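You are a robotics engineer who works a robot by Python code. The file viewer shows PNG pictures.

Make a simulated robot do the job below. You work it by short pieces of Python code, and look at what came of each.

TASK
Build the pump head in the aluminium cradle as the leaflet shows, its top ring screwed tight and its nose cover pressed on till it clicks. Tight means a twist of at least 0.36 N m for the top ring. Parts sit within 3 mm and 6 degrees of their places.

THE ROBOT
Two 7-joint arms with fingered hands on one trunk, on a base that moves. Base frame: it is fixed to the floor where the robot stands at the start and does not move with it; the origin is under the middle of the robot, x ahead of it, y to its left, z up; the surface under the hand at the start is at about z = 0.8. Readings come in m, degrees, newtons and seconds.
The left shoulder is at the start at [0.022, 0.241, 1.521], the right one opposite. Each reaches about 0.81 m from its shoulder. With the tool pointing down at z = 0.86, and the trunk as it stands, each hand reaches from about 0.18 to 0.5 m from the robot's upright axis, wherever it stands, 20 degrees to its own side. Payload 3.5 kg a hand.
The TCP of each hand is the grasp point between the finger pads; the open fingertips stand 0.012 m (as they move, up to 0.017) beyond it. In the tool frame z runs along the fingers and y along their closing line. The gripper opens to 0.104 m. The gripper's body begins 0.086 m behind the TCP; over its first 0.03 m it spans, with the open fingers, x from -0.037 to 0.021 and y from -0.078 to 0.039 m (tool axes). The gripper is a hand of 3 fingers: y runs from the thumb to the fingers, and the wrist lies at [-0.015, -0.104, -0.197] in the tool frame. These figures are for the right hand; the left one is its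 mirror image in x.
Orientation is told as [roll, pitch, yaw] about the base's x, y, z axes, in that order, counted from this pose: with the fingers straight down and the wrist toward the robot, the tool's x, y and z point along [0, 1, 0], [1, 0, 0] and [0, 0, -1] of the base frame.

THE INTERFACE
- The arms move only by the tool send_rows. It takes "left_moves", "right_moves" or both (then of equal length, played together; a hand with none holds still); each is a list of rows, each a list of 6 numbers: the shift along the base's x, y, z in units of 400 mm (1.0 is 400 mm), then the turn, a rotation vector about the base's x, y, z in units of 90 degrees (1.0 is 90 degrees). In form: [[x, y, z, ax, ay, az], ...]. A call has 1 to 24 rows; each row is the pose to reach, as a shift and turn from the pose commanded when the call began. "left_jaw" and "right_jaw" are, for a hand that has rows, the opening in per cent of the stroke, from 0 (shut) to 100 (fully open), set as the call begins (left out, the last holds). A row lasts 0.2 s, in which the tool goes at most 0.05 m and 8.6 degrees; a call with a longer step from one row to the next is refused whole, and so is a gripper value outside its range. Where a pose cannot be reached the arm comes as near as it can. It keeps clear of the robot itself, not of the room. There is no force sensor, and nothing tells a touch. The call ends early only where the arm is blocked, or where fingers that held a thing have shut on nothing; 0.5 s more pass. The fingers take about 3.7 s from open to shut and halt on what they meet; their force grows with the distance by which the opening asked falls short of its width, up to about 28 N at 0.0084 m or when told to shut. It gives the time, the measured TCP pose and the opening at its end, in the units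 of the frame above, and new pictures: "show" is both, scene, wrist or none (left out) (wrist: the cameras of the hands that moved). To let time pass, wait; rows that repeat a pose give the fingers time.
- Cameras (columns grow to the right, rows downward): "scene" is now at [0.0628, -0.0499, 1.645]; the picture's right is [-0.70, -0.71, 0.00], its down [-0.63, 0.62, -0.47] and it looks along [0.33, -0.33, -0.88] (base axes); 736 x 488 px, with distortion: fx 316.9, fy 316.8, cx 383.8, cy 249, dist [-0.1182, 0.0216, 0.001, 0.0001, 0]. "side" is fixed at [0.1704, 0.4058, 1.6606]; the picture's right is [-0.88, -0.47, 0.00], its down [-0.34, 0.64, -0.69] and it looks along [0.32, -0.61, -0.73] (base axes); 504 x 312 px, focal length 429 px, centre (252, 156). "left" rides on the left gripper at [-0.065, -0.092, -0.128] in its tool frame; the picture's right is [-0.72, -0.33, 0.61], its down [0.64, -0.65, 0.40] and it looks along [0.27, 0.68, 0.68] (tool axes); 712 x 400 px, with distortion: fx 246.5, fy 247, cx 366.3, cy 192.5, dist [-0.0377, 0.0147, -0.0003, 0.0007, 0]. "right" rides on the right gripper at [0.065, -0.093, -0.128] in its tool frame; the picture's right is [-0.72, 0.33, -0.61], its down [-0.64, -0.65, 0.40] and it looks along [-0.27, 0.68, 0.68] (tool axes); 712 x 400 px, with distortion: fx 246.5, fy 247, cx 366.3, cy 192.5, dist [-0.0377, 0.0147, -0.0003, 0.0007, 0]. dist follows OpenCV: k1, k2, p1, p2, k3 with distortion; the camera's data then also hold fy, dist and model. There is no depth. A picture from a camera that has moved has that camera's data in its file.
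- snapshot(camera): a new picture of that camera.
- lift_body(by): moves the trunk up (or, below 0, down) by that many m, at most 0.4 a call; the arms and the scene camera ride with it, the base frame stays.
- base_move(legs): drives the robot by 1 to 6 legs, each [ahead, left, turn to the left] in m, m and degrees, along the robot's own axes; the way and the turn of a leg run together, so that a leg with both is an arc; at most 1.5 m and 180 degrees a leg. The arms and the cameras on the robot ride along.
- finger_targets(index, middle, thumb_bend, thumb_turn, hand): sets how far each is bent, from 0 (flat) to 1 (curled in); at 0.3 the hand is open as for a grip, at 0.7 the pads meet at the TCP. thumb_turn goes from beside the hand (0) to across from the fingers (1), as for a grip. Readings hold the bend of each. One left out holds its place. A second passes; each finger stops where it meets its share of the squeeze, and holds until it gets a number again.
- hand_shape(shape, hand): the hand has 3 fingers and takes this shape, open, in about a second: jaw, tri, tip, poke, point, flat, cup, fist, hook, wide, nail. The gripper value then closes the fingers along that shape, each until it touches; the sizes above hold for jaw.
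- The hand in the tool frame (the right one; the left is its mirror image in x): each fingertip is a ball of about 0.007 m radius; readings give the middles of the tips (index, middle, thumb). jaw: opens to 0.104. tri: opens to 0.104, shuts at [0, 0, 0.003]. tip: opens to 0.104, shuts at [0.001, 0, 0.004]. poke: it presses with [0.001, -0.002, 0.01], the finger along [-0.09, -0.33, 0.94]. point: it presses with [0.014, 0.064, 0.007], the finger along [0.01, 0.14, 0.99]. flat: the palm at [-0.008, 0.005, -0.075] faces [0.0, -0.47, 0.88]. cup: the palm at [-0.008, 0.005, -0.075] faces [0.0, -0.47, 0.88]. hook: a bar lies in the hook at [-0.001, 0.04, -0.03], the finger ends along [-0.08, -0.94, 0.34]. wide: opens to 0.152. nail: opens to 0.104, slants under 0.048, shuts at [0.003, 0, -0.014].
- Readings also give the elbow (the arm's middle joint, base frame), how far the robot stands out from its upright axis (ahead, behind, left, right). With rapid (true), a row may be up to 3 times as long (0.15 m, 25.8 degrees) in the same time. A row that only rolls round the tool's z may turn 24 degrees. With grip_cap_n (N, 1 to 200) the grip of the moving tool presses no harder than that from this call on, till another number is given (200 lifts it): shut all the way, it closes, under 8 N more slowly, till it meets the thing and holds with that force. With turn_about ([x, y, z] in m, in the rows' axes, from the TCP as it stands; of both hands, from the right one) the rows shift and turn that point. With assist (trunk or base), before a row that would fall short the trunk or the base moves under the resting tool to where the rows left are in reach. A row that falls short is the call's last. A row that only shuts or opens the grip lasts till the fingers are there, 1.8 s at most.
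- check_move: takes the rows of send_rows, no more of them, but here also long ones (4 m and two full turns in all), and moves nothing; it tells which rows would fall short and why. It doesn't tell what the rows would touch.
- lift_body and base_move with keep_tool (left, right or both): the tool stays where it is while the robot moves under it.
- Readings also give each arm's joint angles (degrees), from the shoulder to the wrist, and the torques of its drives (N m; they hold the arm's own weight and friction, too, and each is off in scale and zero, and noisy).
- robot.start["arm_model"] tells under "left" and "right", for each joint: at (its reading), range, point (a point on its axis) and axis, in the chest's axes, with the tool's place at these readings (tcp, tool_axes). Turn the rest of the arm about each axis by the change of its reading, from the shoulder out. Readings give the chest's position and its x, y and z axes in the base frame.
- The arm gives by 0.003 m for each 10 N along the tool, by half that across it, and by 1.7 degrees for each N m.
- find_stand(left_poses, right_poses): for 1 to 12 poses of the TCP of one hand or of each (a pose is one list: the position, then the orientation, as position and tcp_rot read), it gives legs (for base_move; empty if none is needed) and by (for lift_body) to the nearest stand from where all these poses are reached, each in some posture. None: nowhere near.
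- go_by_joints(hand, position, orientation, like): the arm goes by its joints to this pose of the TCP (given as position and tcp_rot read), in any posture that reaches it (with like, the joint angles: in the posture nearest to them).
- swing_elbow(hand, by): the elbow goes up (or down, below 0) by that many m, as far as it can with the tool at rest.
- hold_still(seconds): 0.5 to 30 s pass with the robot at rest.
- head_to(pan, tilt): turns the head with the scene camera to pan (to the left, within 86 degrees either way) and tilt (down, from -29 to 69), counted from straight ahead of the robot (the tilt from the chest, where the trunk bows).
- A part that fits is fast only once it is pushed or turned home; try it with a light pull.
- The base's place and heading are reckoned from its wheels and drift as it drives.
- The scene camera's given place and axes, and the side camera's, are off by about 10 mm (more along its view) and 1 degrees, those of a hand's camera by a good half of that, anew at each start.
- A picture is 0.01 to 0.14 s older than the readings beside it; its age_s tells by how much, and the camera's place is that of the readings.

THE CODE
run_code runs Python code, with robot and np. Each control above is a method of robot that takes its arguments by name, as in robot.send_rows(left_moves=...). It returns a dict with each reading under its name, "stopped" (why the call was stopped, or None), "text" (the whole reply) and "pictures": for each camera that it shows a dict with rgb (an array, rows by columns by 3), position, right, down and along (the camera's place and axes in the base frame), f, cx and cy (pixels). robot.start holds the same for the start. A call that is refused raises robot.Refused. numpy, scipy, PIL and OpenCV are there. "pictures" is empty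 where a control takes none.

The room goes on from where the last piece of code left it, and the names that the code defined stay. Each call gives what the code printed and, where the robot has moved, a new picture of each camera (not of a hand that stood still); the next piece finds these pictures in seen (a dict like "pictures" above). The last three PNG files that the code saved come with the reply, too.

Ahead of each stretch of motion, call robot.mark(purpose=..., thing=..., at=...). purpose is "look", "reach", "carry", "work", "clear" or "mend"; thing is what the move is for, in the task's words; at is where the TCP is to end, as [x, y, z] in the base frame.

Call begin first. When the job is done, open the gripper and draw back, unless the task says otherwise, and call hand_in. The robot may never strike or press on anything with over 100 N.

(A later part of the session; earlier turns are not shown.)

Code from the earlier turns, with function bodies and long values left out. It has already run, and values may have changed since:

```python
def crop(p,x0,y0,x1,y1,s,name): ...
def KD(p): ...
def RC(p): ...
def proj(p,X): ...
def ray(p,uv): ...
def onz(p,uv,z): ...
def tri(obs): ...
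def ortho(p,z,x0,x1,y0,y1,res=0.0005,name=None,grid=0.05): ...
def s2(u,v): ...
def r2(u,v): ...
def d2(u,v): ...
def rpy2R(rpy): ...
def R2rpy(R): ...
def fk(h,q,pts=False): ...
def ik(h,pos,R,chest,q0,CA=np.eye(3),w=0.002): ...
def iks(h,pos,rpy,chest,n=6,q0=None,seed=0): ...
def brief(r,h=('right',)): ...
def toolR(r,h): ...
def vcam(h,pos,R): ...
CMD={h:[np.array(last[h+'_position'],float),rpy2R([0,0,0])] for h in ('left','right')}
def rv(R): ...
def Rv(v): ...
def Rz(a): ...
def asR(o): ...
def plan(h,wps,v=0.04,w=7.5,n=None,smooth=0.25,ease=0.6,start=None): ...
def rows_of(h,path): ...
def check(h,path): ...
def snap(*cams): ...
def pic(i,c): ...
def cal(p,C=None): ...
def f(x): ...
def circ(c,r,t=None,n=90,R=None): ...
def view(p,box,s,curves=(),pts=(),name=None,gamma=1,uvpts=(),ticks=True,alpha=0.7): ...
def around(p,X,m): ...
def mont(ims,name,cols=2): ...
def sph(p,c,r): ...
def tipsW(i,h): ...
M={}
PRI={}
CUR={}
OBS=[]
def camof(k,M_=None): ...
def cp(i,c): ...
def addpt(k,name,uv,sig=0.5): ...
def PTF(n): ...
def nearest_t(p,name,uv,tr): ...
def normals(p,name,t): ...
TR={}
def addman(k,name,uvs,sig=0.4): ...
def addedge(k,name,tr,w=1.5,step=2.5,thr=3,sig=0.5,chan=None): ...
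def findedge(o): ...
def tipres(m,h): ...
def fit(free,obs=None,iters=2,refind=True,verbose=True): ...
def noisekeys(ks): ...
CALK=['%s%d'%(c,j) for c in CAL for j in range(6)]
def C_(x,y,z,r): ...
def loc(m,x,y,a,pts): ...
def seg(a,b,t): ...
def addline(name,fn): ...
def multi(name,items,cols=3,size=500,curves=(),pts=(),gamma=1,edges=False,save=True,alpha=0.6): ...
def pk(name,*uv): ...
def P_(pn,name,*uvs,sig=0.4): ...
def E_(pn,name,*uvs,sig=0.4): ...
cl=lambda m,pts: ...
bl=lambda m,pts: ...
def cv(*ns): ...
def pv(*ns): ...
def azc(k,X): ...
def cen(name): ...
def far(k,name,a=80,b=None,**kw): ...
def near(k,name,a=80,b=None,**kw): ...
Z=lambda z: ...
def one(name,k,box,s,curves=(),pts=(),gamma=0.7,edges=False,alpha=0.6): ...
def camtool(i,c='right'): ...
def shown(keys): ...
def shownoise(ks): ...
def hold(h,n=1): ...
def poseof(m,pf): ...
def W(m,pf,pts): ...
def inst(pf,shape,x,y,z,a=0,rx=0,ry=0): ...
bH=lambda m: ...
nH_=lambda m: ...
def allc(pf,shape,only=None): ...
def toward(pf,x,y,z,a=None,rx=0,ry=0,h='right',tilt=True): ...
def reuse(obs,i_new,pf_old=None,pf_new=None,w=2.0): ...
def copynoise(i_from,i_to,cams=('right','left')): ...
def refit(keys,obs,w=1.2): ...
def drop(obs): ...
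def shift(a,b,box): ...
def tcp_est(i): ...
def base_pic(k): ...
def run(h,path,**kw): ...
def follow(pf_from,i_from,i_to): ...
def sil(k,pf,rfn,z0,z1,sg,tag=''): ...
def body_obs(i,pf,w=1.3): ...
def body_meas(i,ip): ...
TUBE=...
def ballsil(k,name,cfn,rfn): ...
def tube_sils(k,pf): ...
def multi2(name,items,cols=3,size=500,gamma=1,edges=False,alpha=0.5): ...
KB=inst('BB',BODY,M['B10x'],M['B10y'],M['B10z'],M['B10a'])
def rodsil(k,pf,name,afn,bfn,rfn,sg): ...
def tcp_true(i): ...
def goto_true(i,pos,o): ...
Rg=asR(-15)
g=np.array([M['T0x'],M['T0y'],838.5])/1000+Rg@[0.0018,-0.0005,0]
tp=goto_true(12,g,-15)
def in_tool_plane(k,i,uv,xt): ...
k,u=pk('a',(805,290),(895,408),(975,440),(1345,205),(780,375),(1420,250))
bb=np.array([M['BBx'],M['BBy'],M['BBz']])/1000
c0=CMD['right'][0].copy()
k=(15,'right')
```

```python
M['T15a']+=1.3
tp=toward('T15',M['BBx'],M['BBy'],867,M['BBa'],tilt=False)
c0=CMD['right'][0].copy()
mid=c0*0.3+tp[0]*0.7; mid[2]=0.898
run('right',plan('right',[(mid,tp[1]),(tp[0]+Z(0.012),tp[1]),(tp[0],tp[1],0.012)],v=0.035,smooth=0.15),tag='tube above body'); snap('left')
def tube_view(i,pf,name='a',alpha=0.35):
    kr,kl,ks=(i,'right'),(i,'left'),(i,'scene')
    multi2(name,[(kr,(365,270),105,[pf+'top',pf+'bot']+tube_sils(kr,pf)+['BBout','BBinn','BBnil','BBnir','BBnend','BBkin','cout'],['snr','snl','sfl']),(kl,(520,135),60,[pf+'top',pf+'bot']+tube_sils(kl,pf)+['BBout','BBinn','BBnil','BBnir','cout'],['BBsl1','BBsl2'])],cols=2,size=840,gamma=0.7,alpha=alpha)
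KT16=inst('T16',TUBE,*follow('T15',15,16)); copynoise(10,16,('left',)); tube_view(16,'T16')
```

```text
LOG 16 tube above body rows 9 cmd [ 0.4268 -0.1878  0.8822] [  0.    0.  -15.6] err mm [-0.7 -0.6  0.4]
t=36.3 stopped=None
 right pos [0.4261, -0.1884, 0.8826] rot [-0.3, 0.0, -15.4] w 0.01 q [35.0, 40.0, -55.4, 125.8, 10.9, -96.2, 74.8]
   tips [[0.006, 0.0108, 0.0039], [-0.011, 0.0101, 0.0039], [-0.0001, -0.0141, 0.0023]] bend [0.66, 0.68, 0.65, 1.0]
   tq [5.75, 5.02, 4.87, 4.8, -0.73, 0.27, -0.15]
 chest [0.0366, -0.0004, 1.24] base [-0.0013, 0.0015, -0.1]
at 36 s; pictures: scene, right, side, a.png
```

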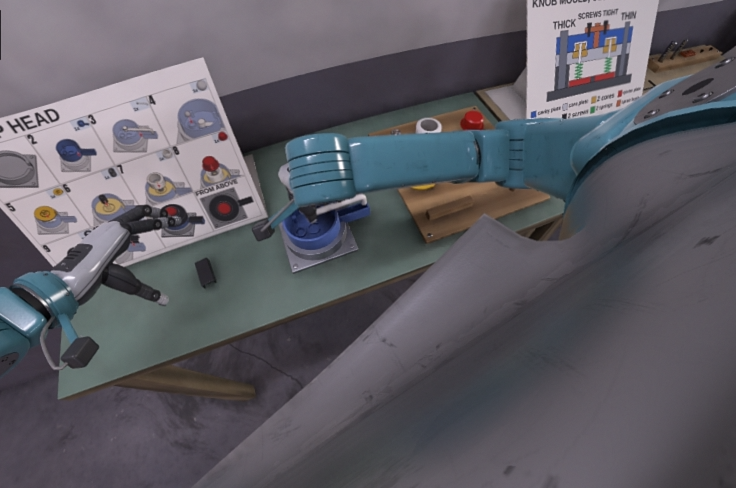

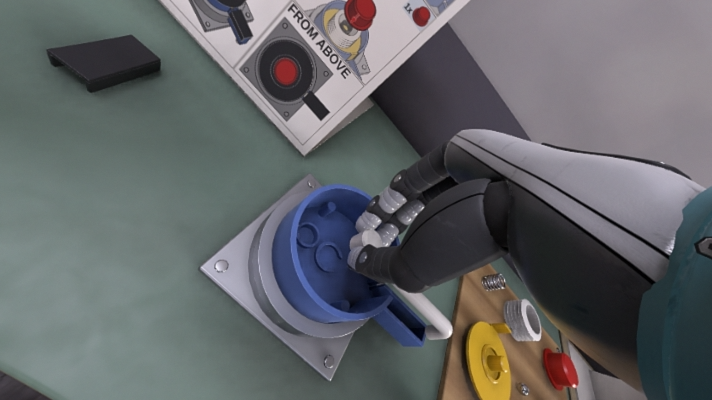

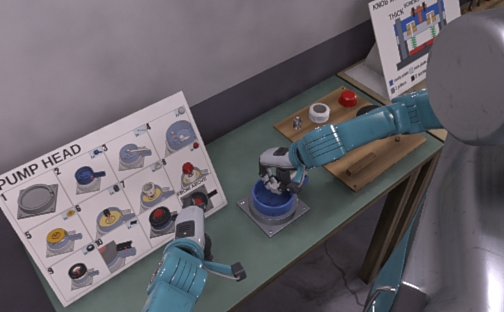

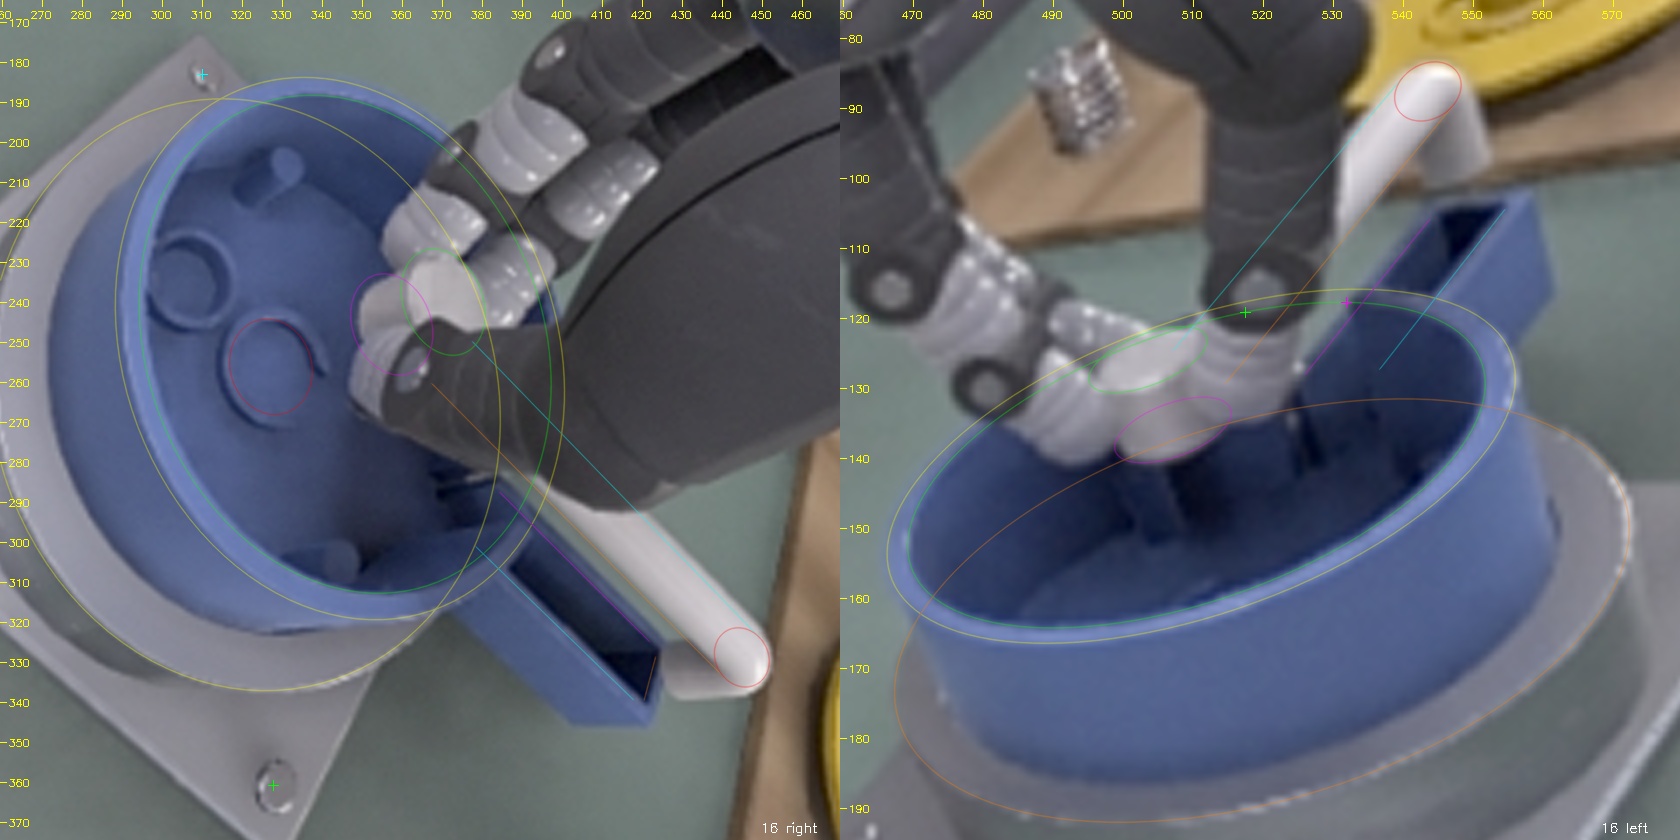

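```python
def static_obs(i,w=1.5,right=(),rb=()):
    n0=len(OBS); kr,kl=(i,'right'),(i,'left'); a=M['BBa']
    z=azc(kl,bb)-a
    near(kl,'cout',100,w=w); near(kl,'cin',80,w=w); addedge(kl,'BBinn',(z+100,z+290),w=w); addedge(kl,'BBout',(z+70,z+110),w=w); addedge(kl,'BBout',(z-100,z-45),w=w)
    zr=azc(kr,bb)
    addedge(kr,'cout',(zr+105,zr+255),w=w,step=5); addedge(kr,'cin',(zr+110,zr+250),w=w,step=5); addedge(kr,'BBinn',(zr-a+70,zr-a+265),w=w,step=4); addedge(kr,'BBout',(zr-a+70,zr-a+265),w=w,step=4)
    return OBS[n0:]
n0=len(OBS); i=16; kr,kl=(i,'right'),(i,'left')
static_obs(16)
P_('a','snr',(277,786)); P_('a','sfl',(202,76))
addedge(kr,'BBnil',(0.25,1),w=1.5); addedge(kr,'BBnir',(0.4,1),w=1.5); addedge(kr,'BBnend',(0,1),w=1.5); addedge(kl,'BBnil',(0.5,0.95),w=1.2); addedge(kl,'BBnir',(0.5,0.95),w=1.2); addedge(kl,'BBnend',(0,1),w=1.2)
E_('a','BBkin',(230,360),(268,318),(314,365),(280,416)); E_('a','BBkout',(221,360),(268,307),(285,427)); E_('a','BBein',(188,238),(226,282),(196,322)); E_('a','BBeout',(188,229),(235,282),(198,331))
NK=noisekeys([kr,kl])
fit(KB[:4]+NK+['kz','ex','ez'],OBS[n0:])
n1=len(OBS); M.update(nx=101,nzr=4.8); PRI.pop('nzr')
TUBE['noz']=('c',lambda m:(m['nx'],0,m['nzb'],m['nzr']))
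def noz_sils(k,pf): return [rodsil(k,pf,'nz',lambda m:[m['nx'],0,0],lambda m:[m['nx'],0,m['nzb']],lambda m:m['nzr'],sg) for sg in(1,-1)]
KT16=inst('T16',TUBE,*[M[k] for k in KT16])
def Eauto(pn,names,*uvs,sig=0.4):
    for uv in uvs:
        k,u=pk(pn,uv); p=camof(k)
        d=[np.linalg.norm(proj(p,CUR[n](M,np.linspace(*TR.get(n,(0,360)),400)))-u[0],axis=1).min() for n in names]
        addman(k,names[int(np.argmin(d))],u,sig)
Eauto('a',tube_sils(kr,'T16')[:2],(645,510),(740,612),(560,510),(690,643)); Eauto('a',tube_sils(kl,'T16')[:2],(1345,142),(1395,80),(1350,220),(1415,148))
E_('a','T16end16right',(772,662),(752,692)); E_('a','T16end16left',(1430,61),(1456,72))
Eauto('a',noz_sils(kr,'T16'),(690,700),(730,698),(680,641)); Eauto('a',noz_sils(kl,'T16'),(1470,105),(1488,150),(1421,170))
E_('a','T16noz',(661,670),(668,692),(1440,186),(1475,175))
E_('a','T16top',(405,290),(435,251),(484,305),(1090,380),(1130,392),(1160,333)); E_('a','T16bot',(356,310),(385,277),(1150,462),(1190,454))
fit(KT16+['tL','tzc','trr','nx','nzr','nzb'],OBS[n1:],iters=3)
print('nozzle tip in body frame',(Rz(-M['BBa'])@(W(M,'T16',[[M['nx'],0,M['nzb']],[M['tL'],0,M['tzc']],[0,0,0]])*1000-[M['BBx'],M['BBy'],M['BBz']]).T).T)
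tube_view(16,'T16')
```

```text
BBx=428.33(0.09) BBy=-188.08(0.11) BBz=819.68(0.19) BBa=-112.49(0.12) kz=5.40(0.44) ex=-26.16(0.26) ez=6.72(0.45)
16le:cout n58 -0.29/0.49 | 16le:cin n44 0.11/0.11 | 16le:BBinn n45 0.09/0.10 | 16le:BBout n6 -0.07/0.07 | 16le:BBout n9 -0.01/0.19 | 16ri:cout n43 0.01/0.18 | 16ri:cin n32 0.06/0.18 | 16ri:BBinn n53 0.04/0.09 | 16ri:BBout n54 -0.09/0.10 | 16ri:BBnil n15 -0.54/0.54 | 16ri:BBnir n13 0.45/0.45 | 16ri:BBnend n5 0.12/0.12 | 16le:BBnil n5 -0.04/0.34 | 16le:BBnir n6 0.15/0.15 | 16le:BBnend n3 0.28/0.28 | 16ri:BBkin n4 -0.33/0.33 | 16ri:BBkout n3 0.41/0.41 | 16ri:BBein n3 -0.32/0.32 | 16ri:BBeout n3 -0.34/0.34
T16x=425.95(0.43) T16y=-188.19(0.63) T16z=867.19(0.50) T16a=-112.11(0.51) T16rx=2.01(1.00) T16ry=1.77(1.25) tL=98.30(1.27) tzc=6.97(0.88) trr=5.59(0.15) nx=101.46(1.16) nzr=5.42(0.16) nzb=-11.49(1.22)
16ri:T16rod16right1 n1 0.13/0.13 | 16ri:T16rod16right1 n1 -0.10/0.10 | 16ri:T16rod16right-1 n1 -0.16/0.16 | 16ri:T16rod16right-1 n1 -0.07/0.07 | 16le:T16rod16left1 n1 -0.19/0.19 | 16le:T16rod16left1 n1 0.26/0.26 | 16le:T16rod16left-1 n1 0.92/0.92 | 16le:T16rod16left-1 n1 0.48/0.48 | 16ri:T16end16right n2 0.46/0.62 | 16le:T16end16left n2 -0.04/0.11 | 16ri:T16nz16right1 n1 0.15/0.15 | 16ri:T16nz16right1 n1 0.05/0.05 | 16ri:T16nz16right-1 n1 0.03/0.03 | 16le:T16nz16left1 n1 -0.96/0.96 | 16le:T16nz16left1 n1 -0.21/0.21 | 16le:T16nz16left-1 n1 -0.11/0.11 | 16ri:T16noz n2 -0.01/0.10 | 16le:T16noz n2 0.01/0.02 | 16ri:T16top n3 -0.03/0.06 | 16le:T16top n3 -0.06/0.06 | 16ri:T16bot n2 0.53/0.53 | 16le:T16bot n2 0.17/0.17
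nozzle tip in body frame [[102.2108  -2.0052  33.9039]
 [ 99.4355  -1.2498  52.4175]
 [  1.0121  -2.1547  47.5022]]
at 36 s; pictures: a.png
```

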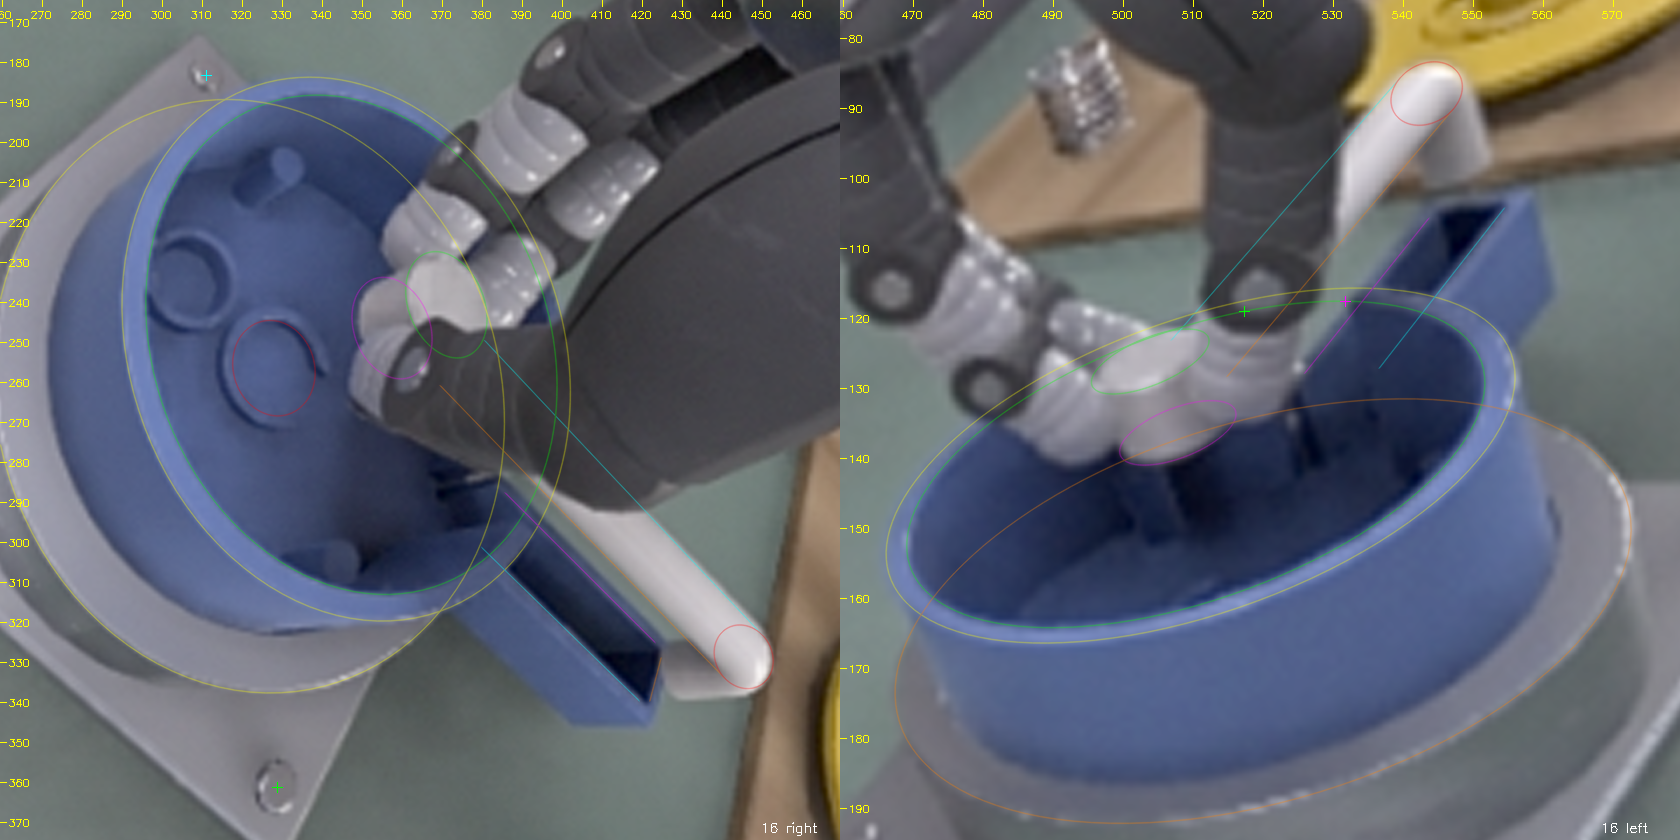

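```python
def inB(X): return (Rz(-M['BBa'])@(np.atleast_2d(X)*1000-[M['BBx'],M['BBy'],M['BBz']]).T).T
def nudge(db,da=0,about=None):
    c,R=CMD['right']; about=c if about is None else about
    return (about+Rz(da)@(c-about)+Rz(M['BBa'])@np.array(db,float)/1000,Rz(da)@R)
O16=OBS[n1:]
run('right',plan('right',[nudge([-1.3,1.9,-8])],n=2),tag='tube at mouth',show='wrist'); snap('left')
def tube_meas(i,ip,w=1.8):
    pf='T%d'%i; kr,kl=(i,'right'),(i,'left'); NK=copynoise(ip,i); O=static_obs(i,w=2)
    refit(NK,O); shownoise([kr,kl])
    K=inst(pf,TUBE,*follow2('T%d'%ip,ip,i)); n0=len(OBS)
    print('pred',inB(W(M,pf,[[M['nx'],0,M['nzb']],[M['tL'],0,M['tzc']],[0,0,0]])).round(1).tolist())
    for k,tr in((kr,(0.55,1)),(kl,(0.75,1))):
        for n in tube_sils(k,pf)[:2]: addedge(k,n,tr,w=w)
        for n in noz_sils(k,pf)[:1]: addedge(k,n,(0,0.9),w=w,step=1.5)
    addedge(kr,pf+'end%dright'%i,(-40,60),w=w); addedge(kl,pf+'end%dleft'%i,(210,340),w=w)
    return K,NK,OBS[n0:]
def follow2(pf_from,i_from,i_to):
    R,t=poseof(M,pf_from); (pa,Ra),(pb,Rb)=tcp_true(i_from),tcp_true(i_to)
    D=Rb@Ra.T; t2=D@(t-pa*1000)+pb*1000; R2=D@R
    zz=R2[:,2]; tilt=np.cross([0,0,1],zz); s=np.linalg.norm(tilt); tilt=tilt*(np.arcsin(s)/s if s>1e-9 else 1); Ry=Rv(tilt).T@R2
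    return (*t2,np.degrees(np.arctan2(Ry[1,0],Ry[0,0])),*np.degrees(tilt[:2]))
def prior(keys,sp=0.7,sa=0.7):
    for k in keys: PRI[k]=(M[k],sp if k[-1] in 'xyz' and k[-2]!='r' else sa)
K,NK,O=tube_meas(17,16); prior(K); fit(K,O)
print(inB(W(M,'T17',[[M['nx'],0,M['nzb']],[M['tL'],0,M['tzc']],[0,0,0]])).round(1)); tube_view(17,'T17')
```

```text
LOG 17 tube at mouth rows 2 cmd [ 0.429  -0.1873  0.8742] [  0.    0.  -15.6] err mm [-1.5  0.4  0.7]
t=37.1 stopped=None
 right pos [0.4275, -0.1869, 0.8749] rot [-0.3, 0.0, -15.4] w 0.01 q [34.5, 39.6, -55.8, 124.2, 10.2, -94.7, 74.8]
   tips [[0.006, 0.0108, 0.0039], [-0.011, 0.0101, 0.0039], [-0.0001, -0.0141, 0.0023]] bend [0.66, 0.68, 0.65, 1.0]
   tq [5.76, 3.94, 4.55, 4.52, -0.79, 0.19, -0.17]
 chest [0.0367, -0.0004, 1.24] base [-0.0013, 0.0015, -0.1]
(17, 'right') [-0.03 -0.31  1.03 -0.    0.09 -0.02]
(17, 'left') [ 0.32  0.01  0.17 -0.01  0.01 -0.06]
pred [[100.7, 0.6, 25.7], [98.0, 1.4, 44.2], [-0.5, 0.4, 39.4]]
T17x=428.67(0.46) T17y=-187.19(0.57) T17z=858.89(0.53) T17a=-111.91(0.32) T17rx=1.85(0.42) T17ry=2.34(0.55)
17ri:T17rod17right1 n18 0.29/0.29 | 17ri:T17rod17right-1 n17 -0.51/0.68 | 17ri:T17nz17right1 n8 0.07/0.12 | 17le:T17rod17left1 n5 -0.00/0.10 | 17le:T17rod17left-1 n5 0.69/0.69 | 17le:T17nz17left1 n5 0.31/0.31 | 17ri:T17end17right n6 -0.58/0.58 | 17le:T17end17left n5 -0.17/0.49
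[[100.3   0.4  26.2]
 [ 97.4   1.3  44.7]
 [ -1.   -0.   39.2]]
at 37 s; pictures: scene, right, side, a.png
```

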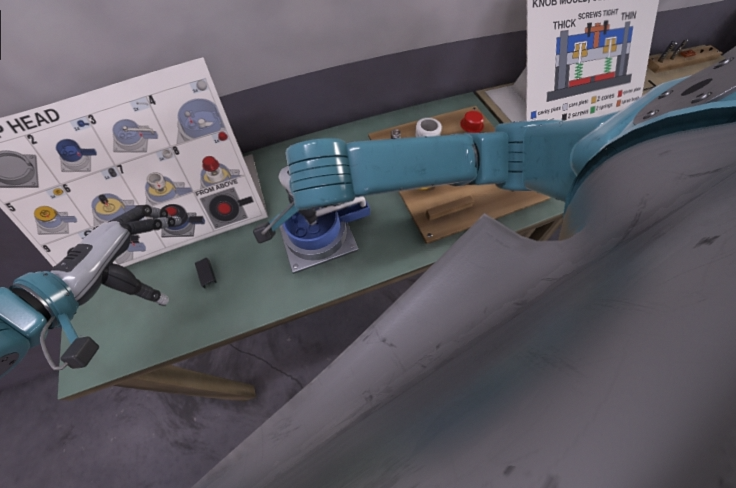

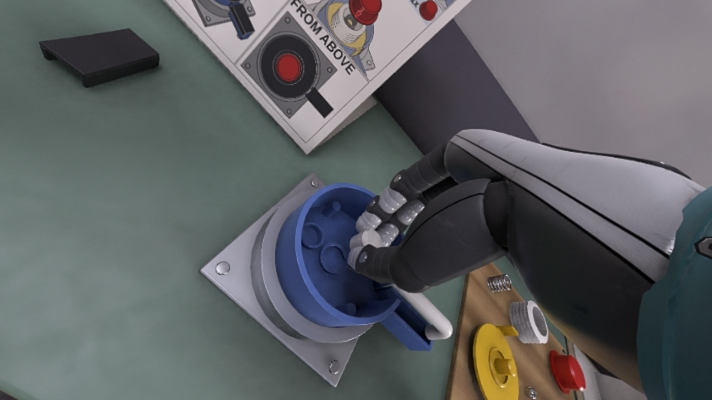

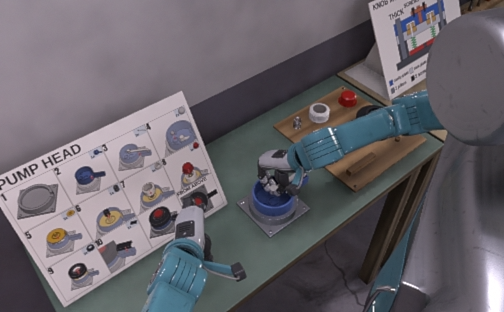

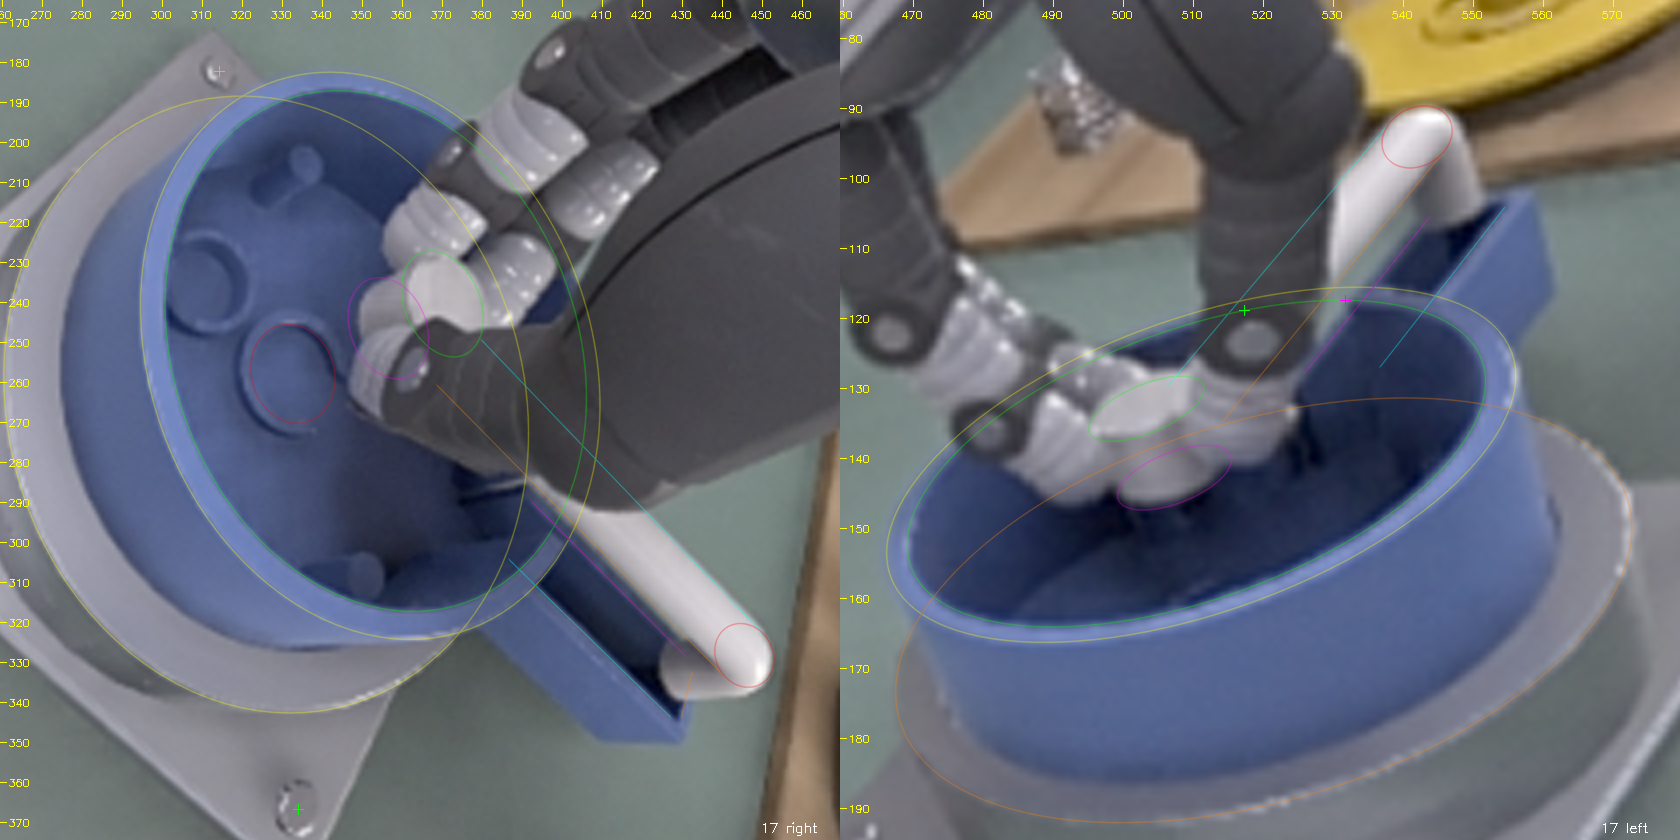

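```python
run('right',plan('right',[nudge([0.3,-0.25,-6],-0.3)+(0.005,),nudge([0.4,-0.3,-29],-0.35)],v=0.008),tag='tube in channel',show='wrist'); snap('left')
i=18; NK=copynoise(17,i); O=static_obs(i,w=2); refit(NK,O); shownoise([(i,'right'),(i,'left')])
K=inst('T18',TUBE,*follow2('T16',16,i))
print(inB(W(M,'T18',[[M['nx'],0,M['nzb']],[M['tL'],0,M['tzc']],[0,0,0]])).round(1)); tube_view(i,'T18',alpha=0.25)
```

```text
LOG 18 tube in channel rows 5 cmd [ 0.4286 -0.1876  0.8452] [  0.   0. -16.] err mm [-0.2 -0.2 -0.1]
t=38.4 stopped=None
 right pos [0.4284, -0.1878, 0.8451] rot [-0.3, 0.0, -16.0] w 0.01 q [31.9, 39.1, -57.1, 120.5, 6.9, -90.5, 76.0]
   tips [[0.006, 0.0108, 0.0039], [-0.011, 0.0101, 0.0039], [-0.0001, -0.0141, 0.0023]] bend [0.66, 0.68, 0.65, 1.0]
   tq [5.7, 4.98, 4.67, 4.9, -0.76, 0.22, -0.14]
 chest [0.0366, -0.0004, 1.24] base [-0.0013, 0.0015, -0.1]
(18, 'right') [-0.23 -1.07 -0.4  -0.05  0.11 -0.03]
(18, 'left') [ 0.32 -0.08  0.26 -0.    0.02 -0.08]
[[100.6  -1.   -2.7]
 [ 97.9  -0.2  15.8]
 [ -0.5  -0.2  11.2]]
at 38 s; pictures: scene, right, side, a.png
```

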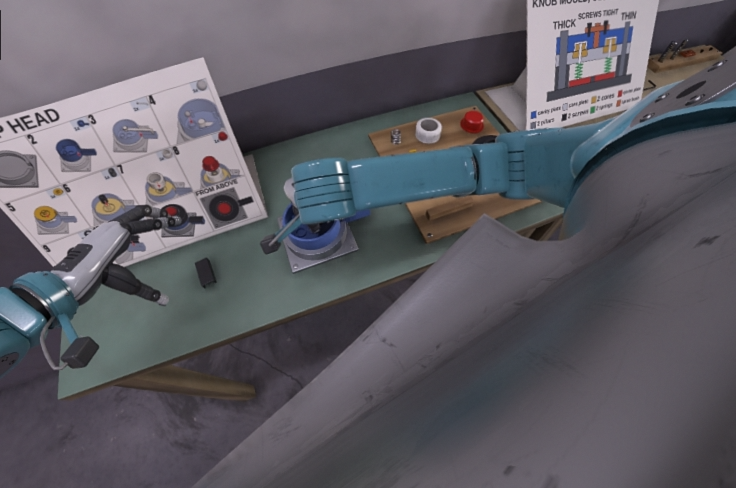

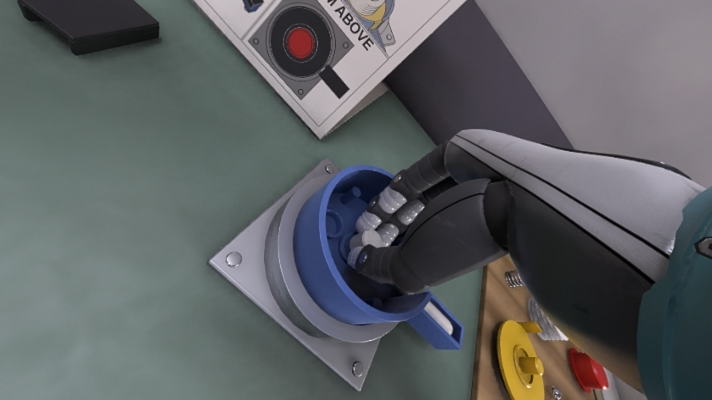

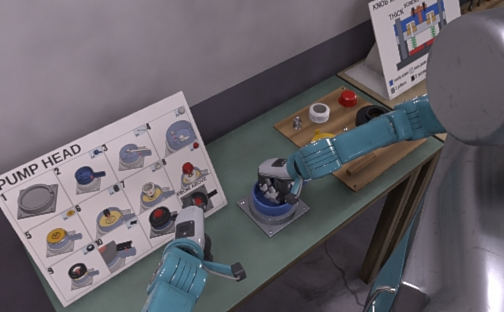

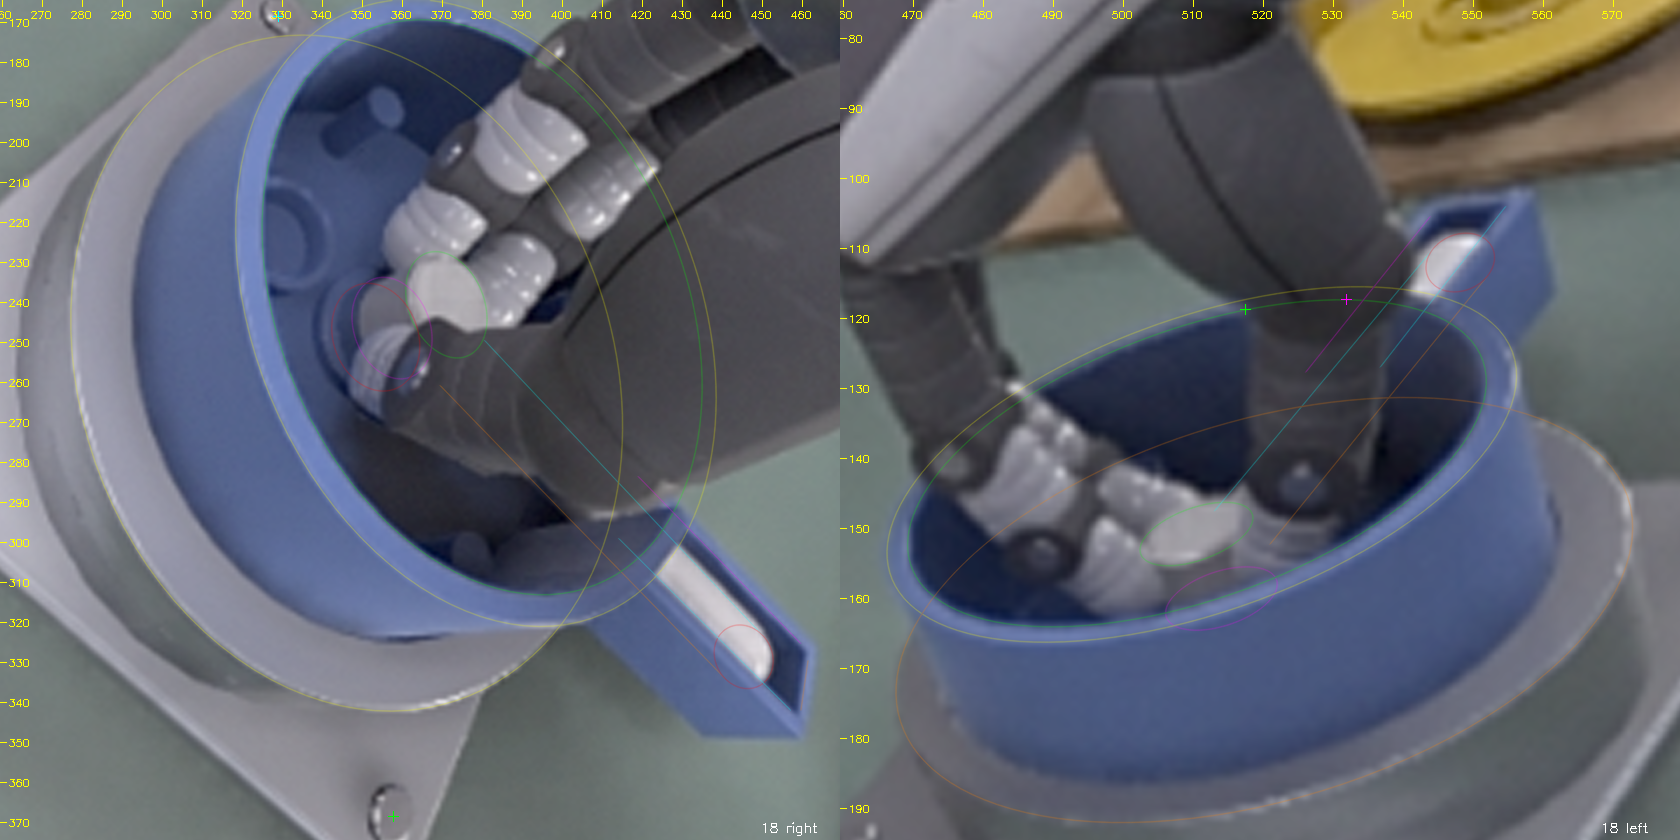

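```python
run('right',plan('right',[nudge([0.6,0.2,-7.6])],n=3,ease=1),tag='tube down',show='wrist'); snap('left')
i=19; NK=copynoise(18,i); O=static_obs(i,w=2); refit(NK,O); shownoise([(i,'right'),(i,'left')])
K=inst('T19',TUBE,*follow2('T16',16,i))
print(inB(W(M,'T19',[[M['nx'],0,M['nzb']],[M['tL'],0,M['tzc']],[0,0,0]])).round(1)); tube_view(i,'T19',alpha=0.2)
```

```text
LOG 19 tube down rows 3 cmd [ 0.4285 -0.1882  0.8376] [  0.   0. -16.] err mm [ 0.7 -0.1  2.1]
t=39.5 stopped=None
 right pos [0.4292, -0.1883, 0.8397] rot [-0.2, -0.3, -16.1] w 0.01 q [32.3, 39.4, -58.5, 119.5, 6.5, -89.2, 77.1]
   tips [[0.006, 0.0108, 0.0039], [-0.0109, 0.0101, 0.0026], [-0.0001, -0.0141, 0.0023]] bend [0.66, 0.68, 0.65, 1.0]
   tq [4.99, 4.16, 3.87, 4.27, -0.47, 0.05, -0.16]
 chest [0.0364, -0.0003, 1.2402] base [-0.0013, 0.0015, -0.1]
(19, 'right') [-1.8   0.53  0.71 -0.21 -0.31  0.03]
(19, 'left') [ 0.88  0.18  0.51 -0.06 -0.   -0.05]
[[101.7   0.1  -9.7]
 [ 98.9   0.7   8.8]
 [  0.5   0.9   3.9]]
at 39 s; pictures: scene, right, side, a.png
```

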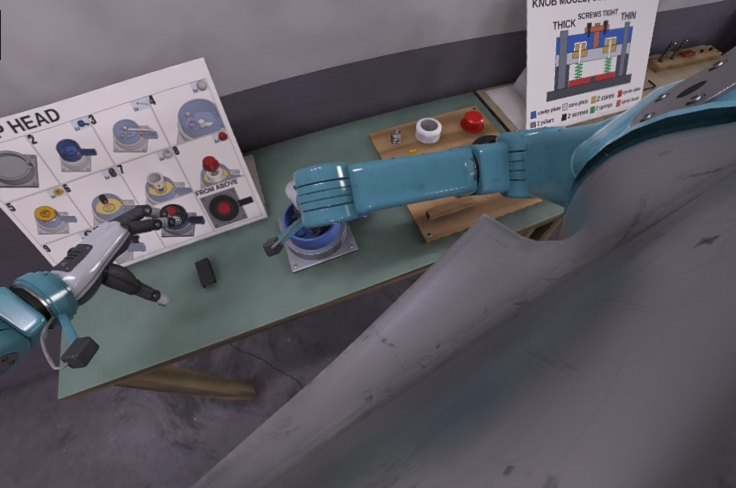

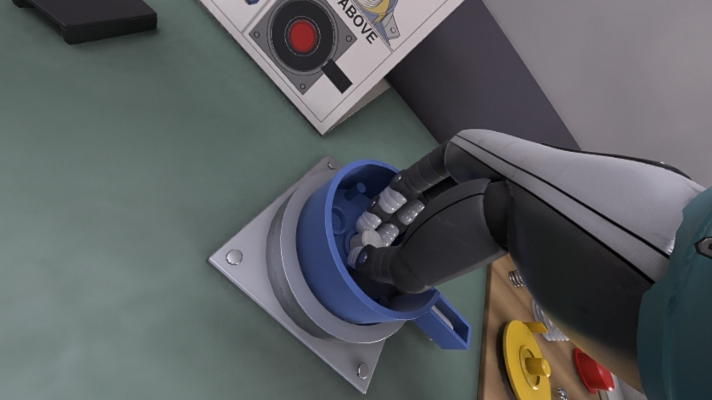

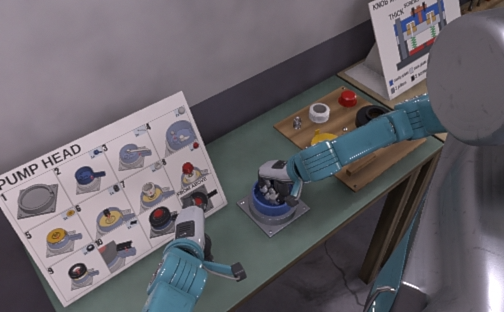

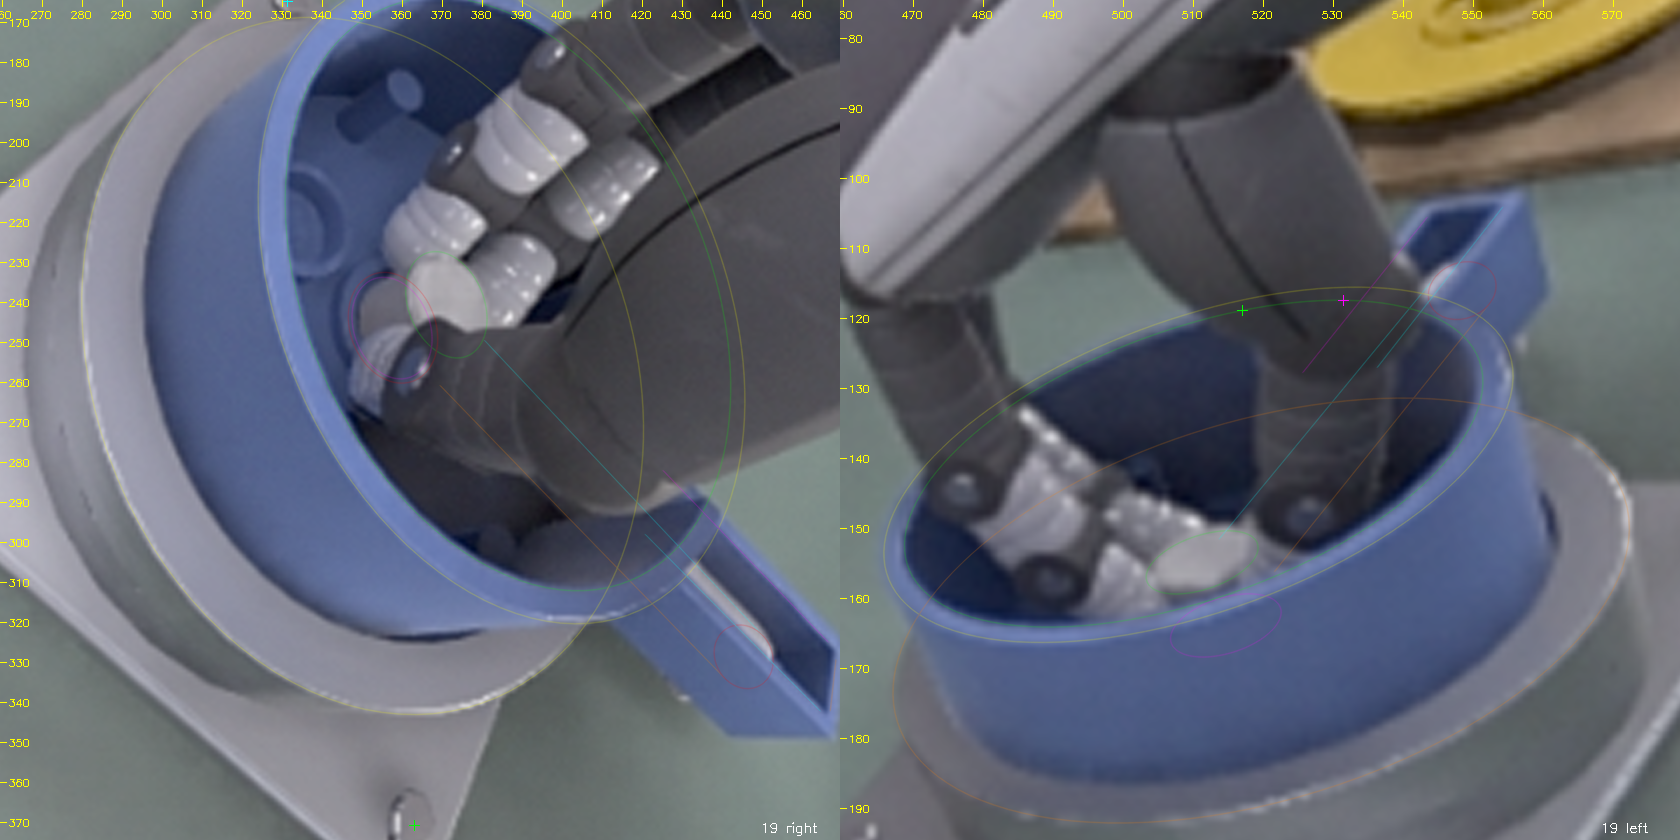

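```python
c0=CMD['right'][0].copy(); R_=CMD['right'][1]
robot.mark(purpose='clear',thing='white tube',at=list(c0+Z(0.06)))
path=[(c0+[-0.0005,0,0.001],R_),(c0+[-0.001,0,0.002],R_),(c0+[-0.001,0,0.003],R_),(c0+[-0.001,0,0.009],R_),(c0+[-0.001,0,0.022],R_),(c0+[-0.001,0,0.042],R_),(c0+[-0.001,0,0.058],R_)]
run('right',path,jaw=12.5,tag='tube released'); snap('left')
i=20; NK=copynoise(18,i); O=static_obs(i,w=2.2); refit(NK+KB[:2],O); shownoise([(i,'right'),(i,'left')]); shown(KB)
K=inst('T20',TUBE,M['BBx'],M['BBy'],M['BBz']+3,M['BBa']); tube_view(i,'T20',alpha=0.25)
```

```text
LOG 20 tube released rows 7 cmd [ 0.4275 -0.1882  0.8956] [  0.   0. -16.] err mm [-0.3 -0.2  1.3]
t=41.3 stopped=None
 right pos [0.4272, -0.1884, 0.8969] rot [-0.1, -0.2, -16.0] w 0.0189 q [36.1, 39.9, -54.2, 127.2, 12.4, -98.6, 74.5]
   tips [[0.006, 0.0171, 0.0043], [-0.0109, 0.0165, 0.0037], [0.0005, -0.0181, 0.0031]] bend [0.62, 0.63, 0.62, 1.0]
   tq [6.51, 3.81, 4.71, 4.1, -0.6, 0.13, -0.23]
 chest [0.0366, -0.0004, 1.2401] base [-0.0013, 0.0015, -0.1]
(20, 'right') [-0.46 -0.46  1.07 -0.05  0.06 -0.01]
(20, 'left') [ 0.2   0.11  0.09 -0.02  0.01 -0.03]
BBx=429.0 BBy=-188.7 BBz=819.7 BBa=-112.5 BBrx=0.0 BBry=0.0
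at 41 s; pictures: scene, right, side, a.png
```

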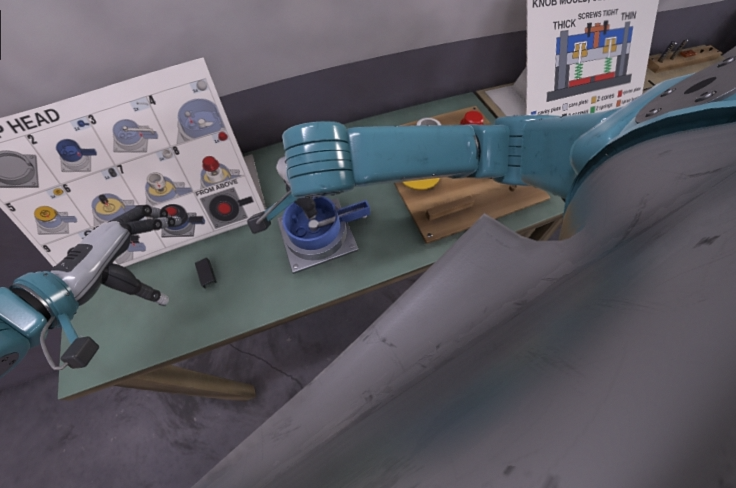

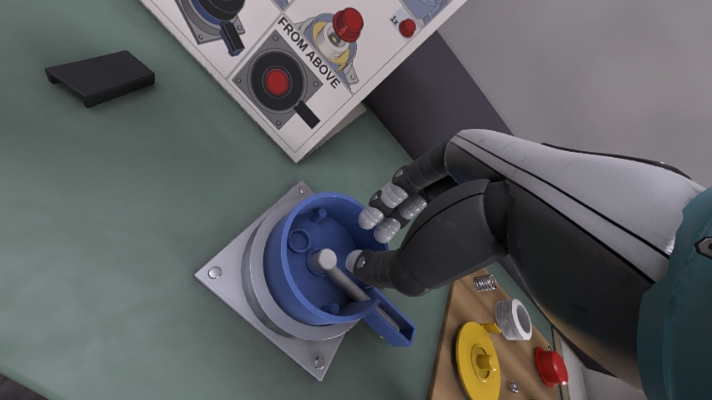

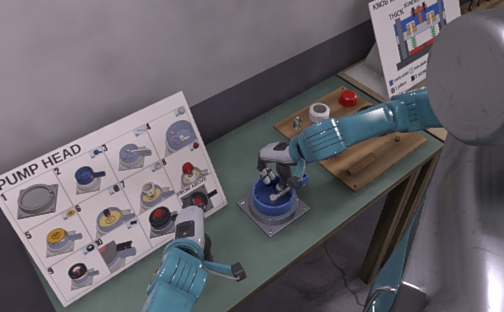

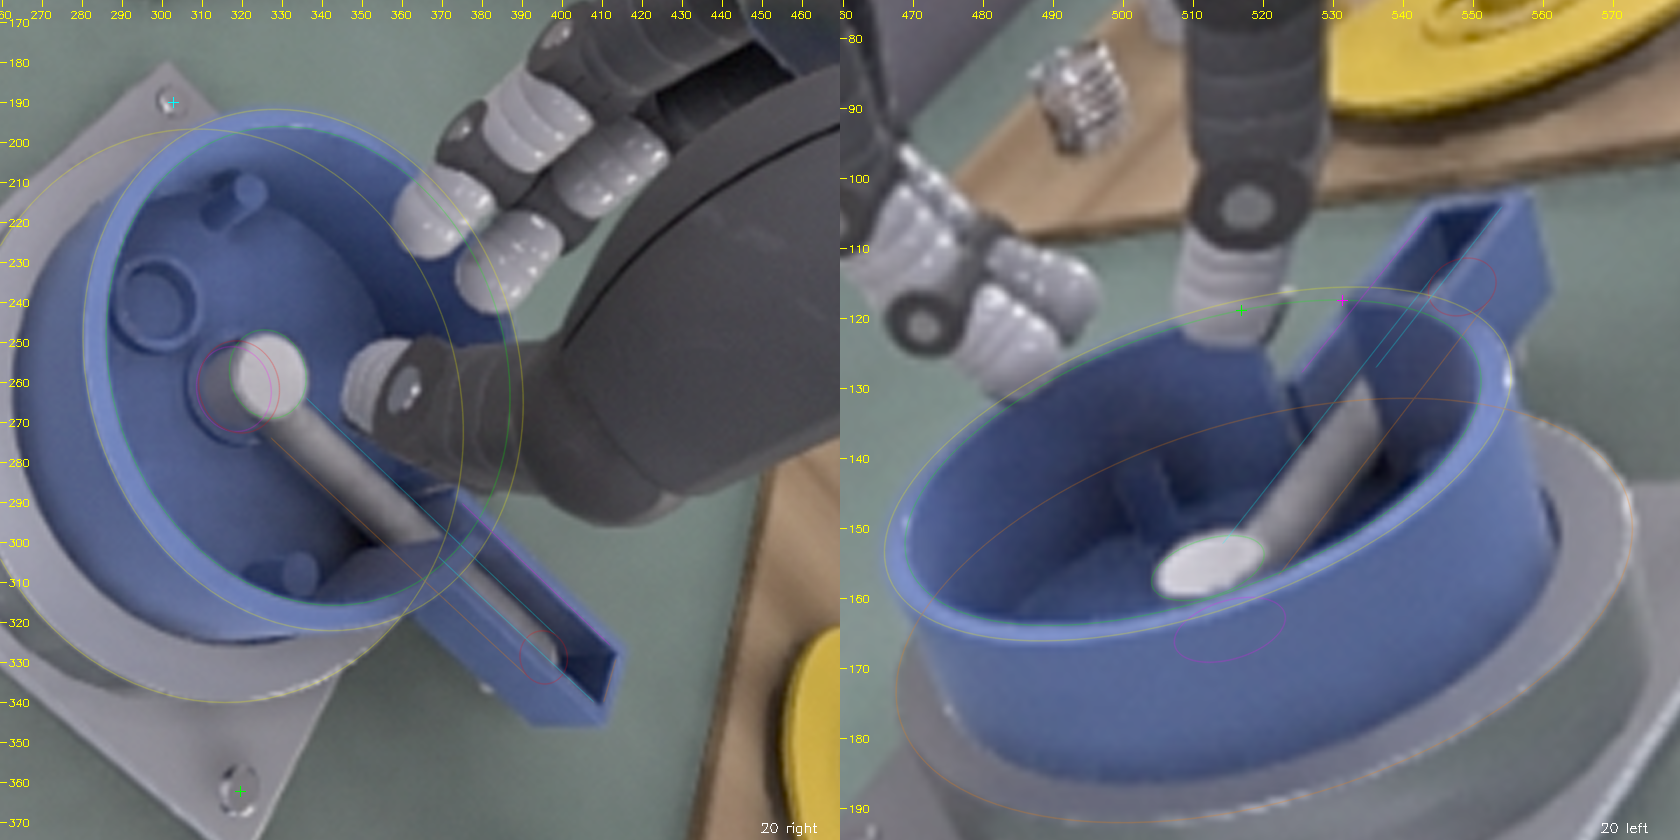

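```python
bl0=pv('ball')[0]; print(bl0,M['dz'])
M['ballr']=5.5
BKS=[(0,'right'),(2,'right'),(3,'right'),(4,'right'),(16,'right'),(20,'right'),(1,'left'),(2,'left')]
for k in BKS: ballsil(k,'bs',lambda m:CUR['ball'](m)[0],lambda m:m['ballr'])
multi2('a',[(k,bl0,12.5,['bs%d%s'%k],[]) for k in BKS],cols=4,size=400,gamma=0.8,alpha=0.3)
```

```text
[ 0.3617 -0.5227  0.8148] 806.7385313554092
at 41 s; pictures: a.png
```

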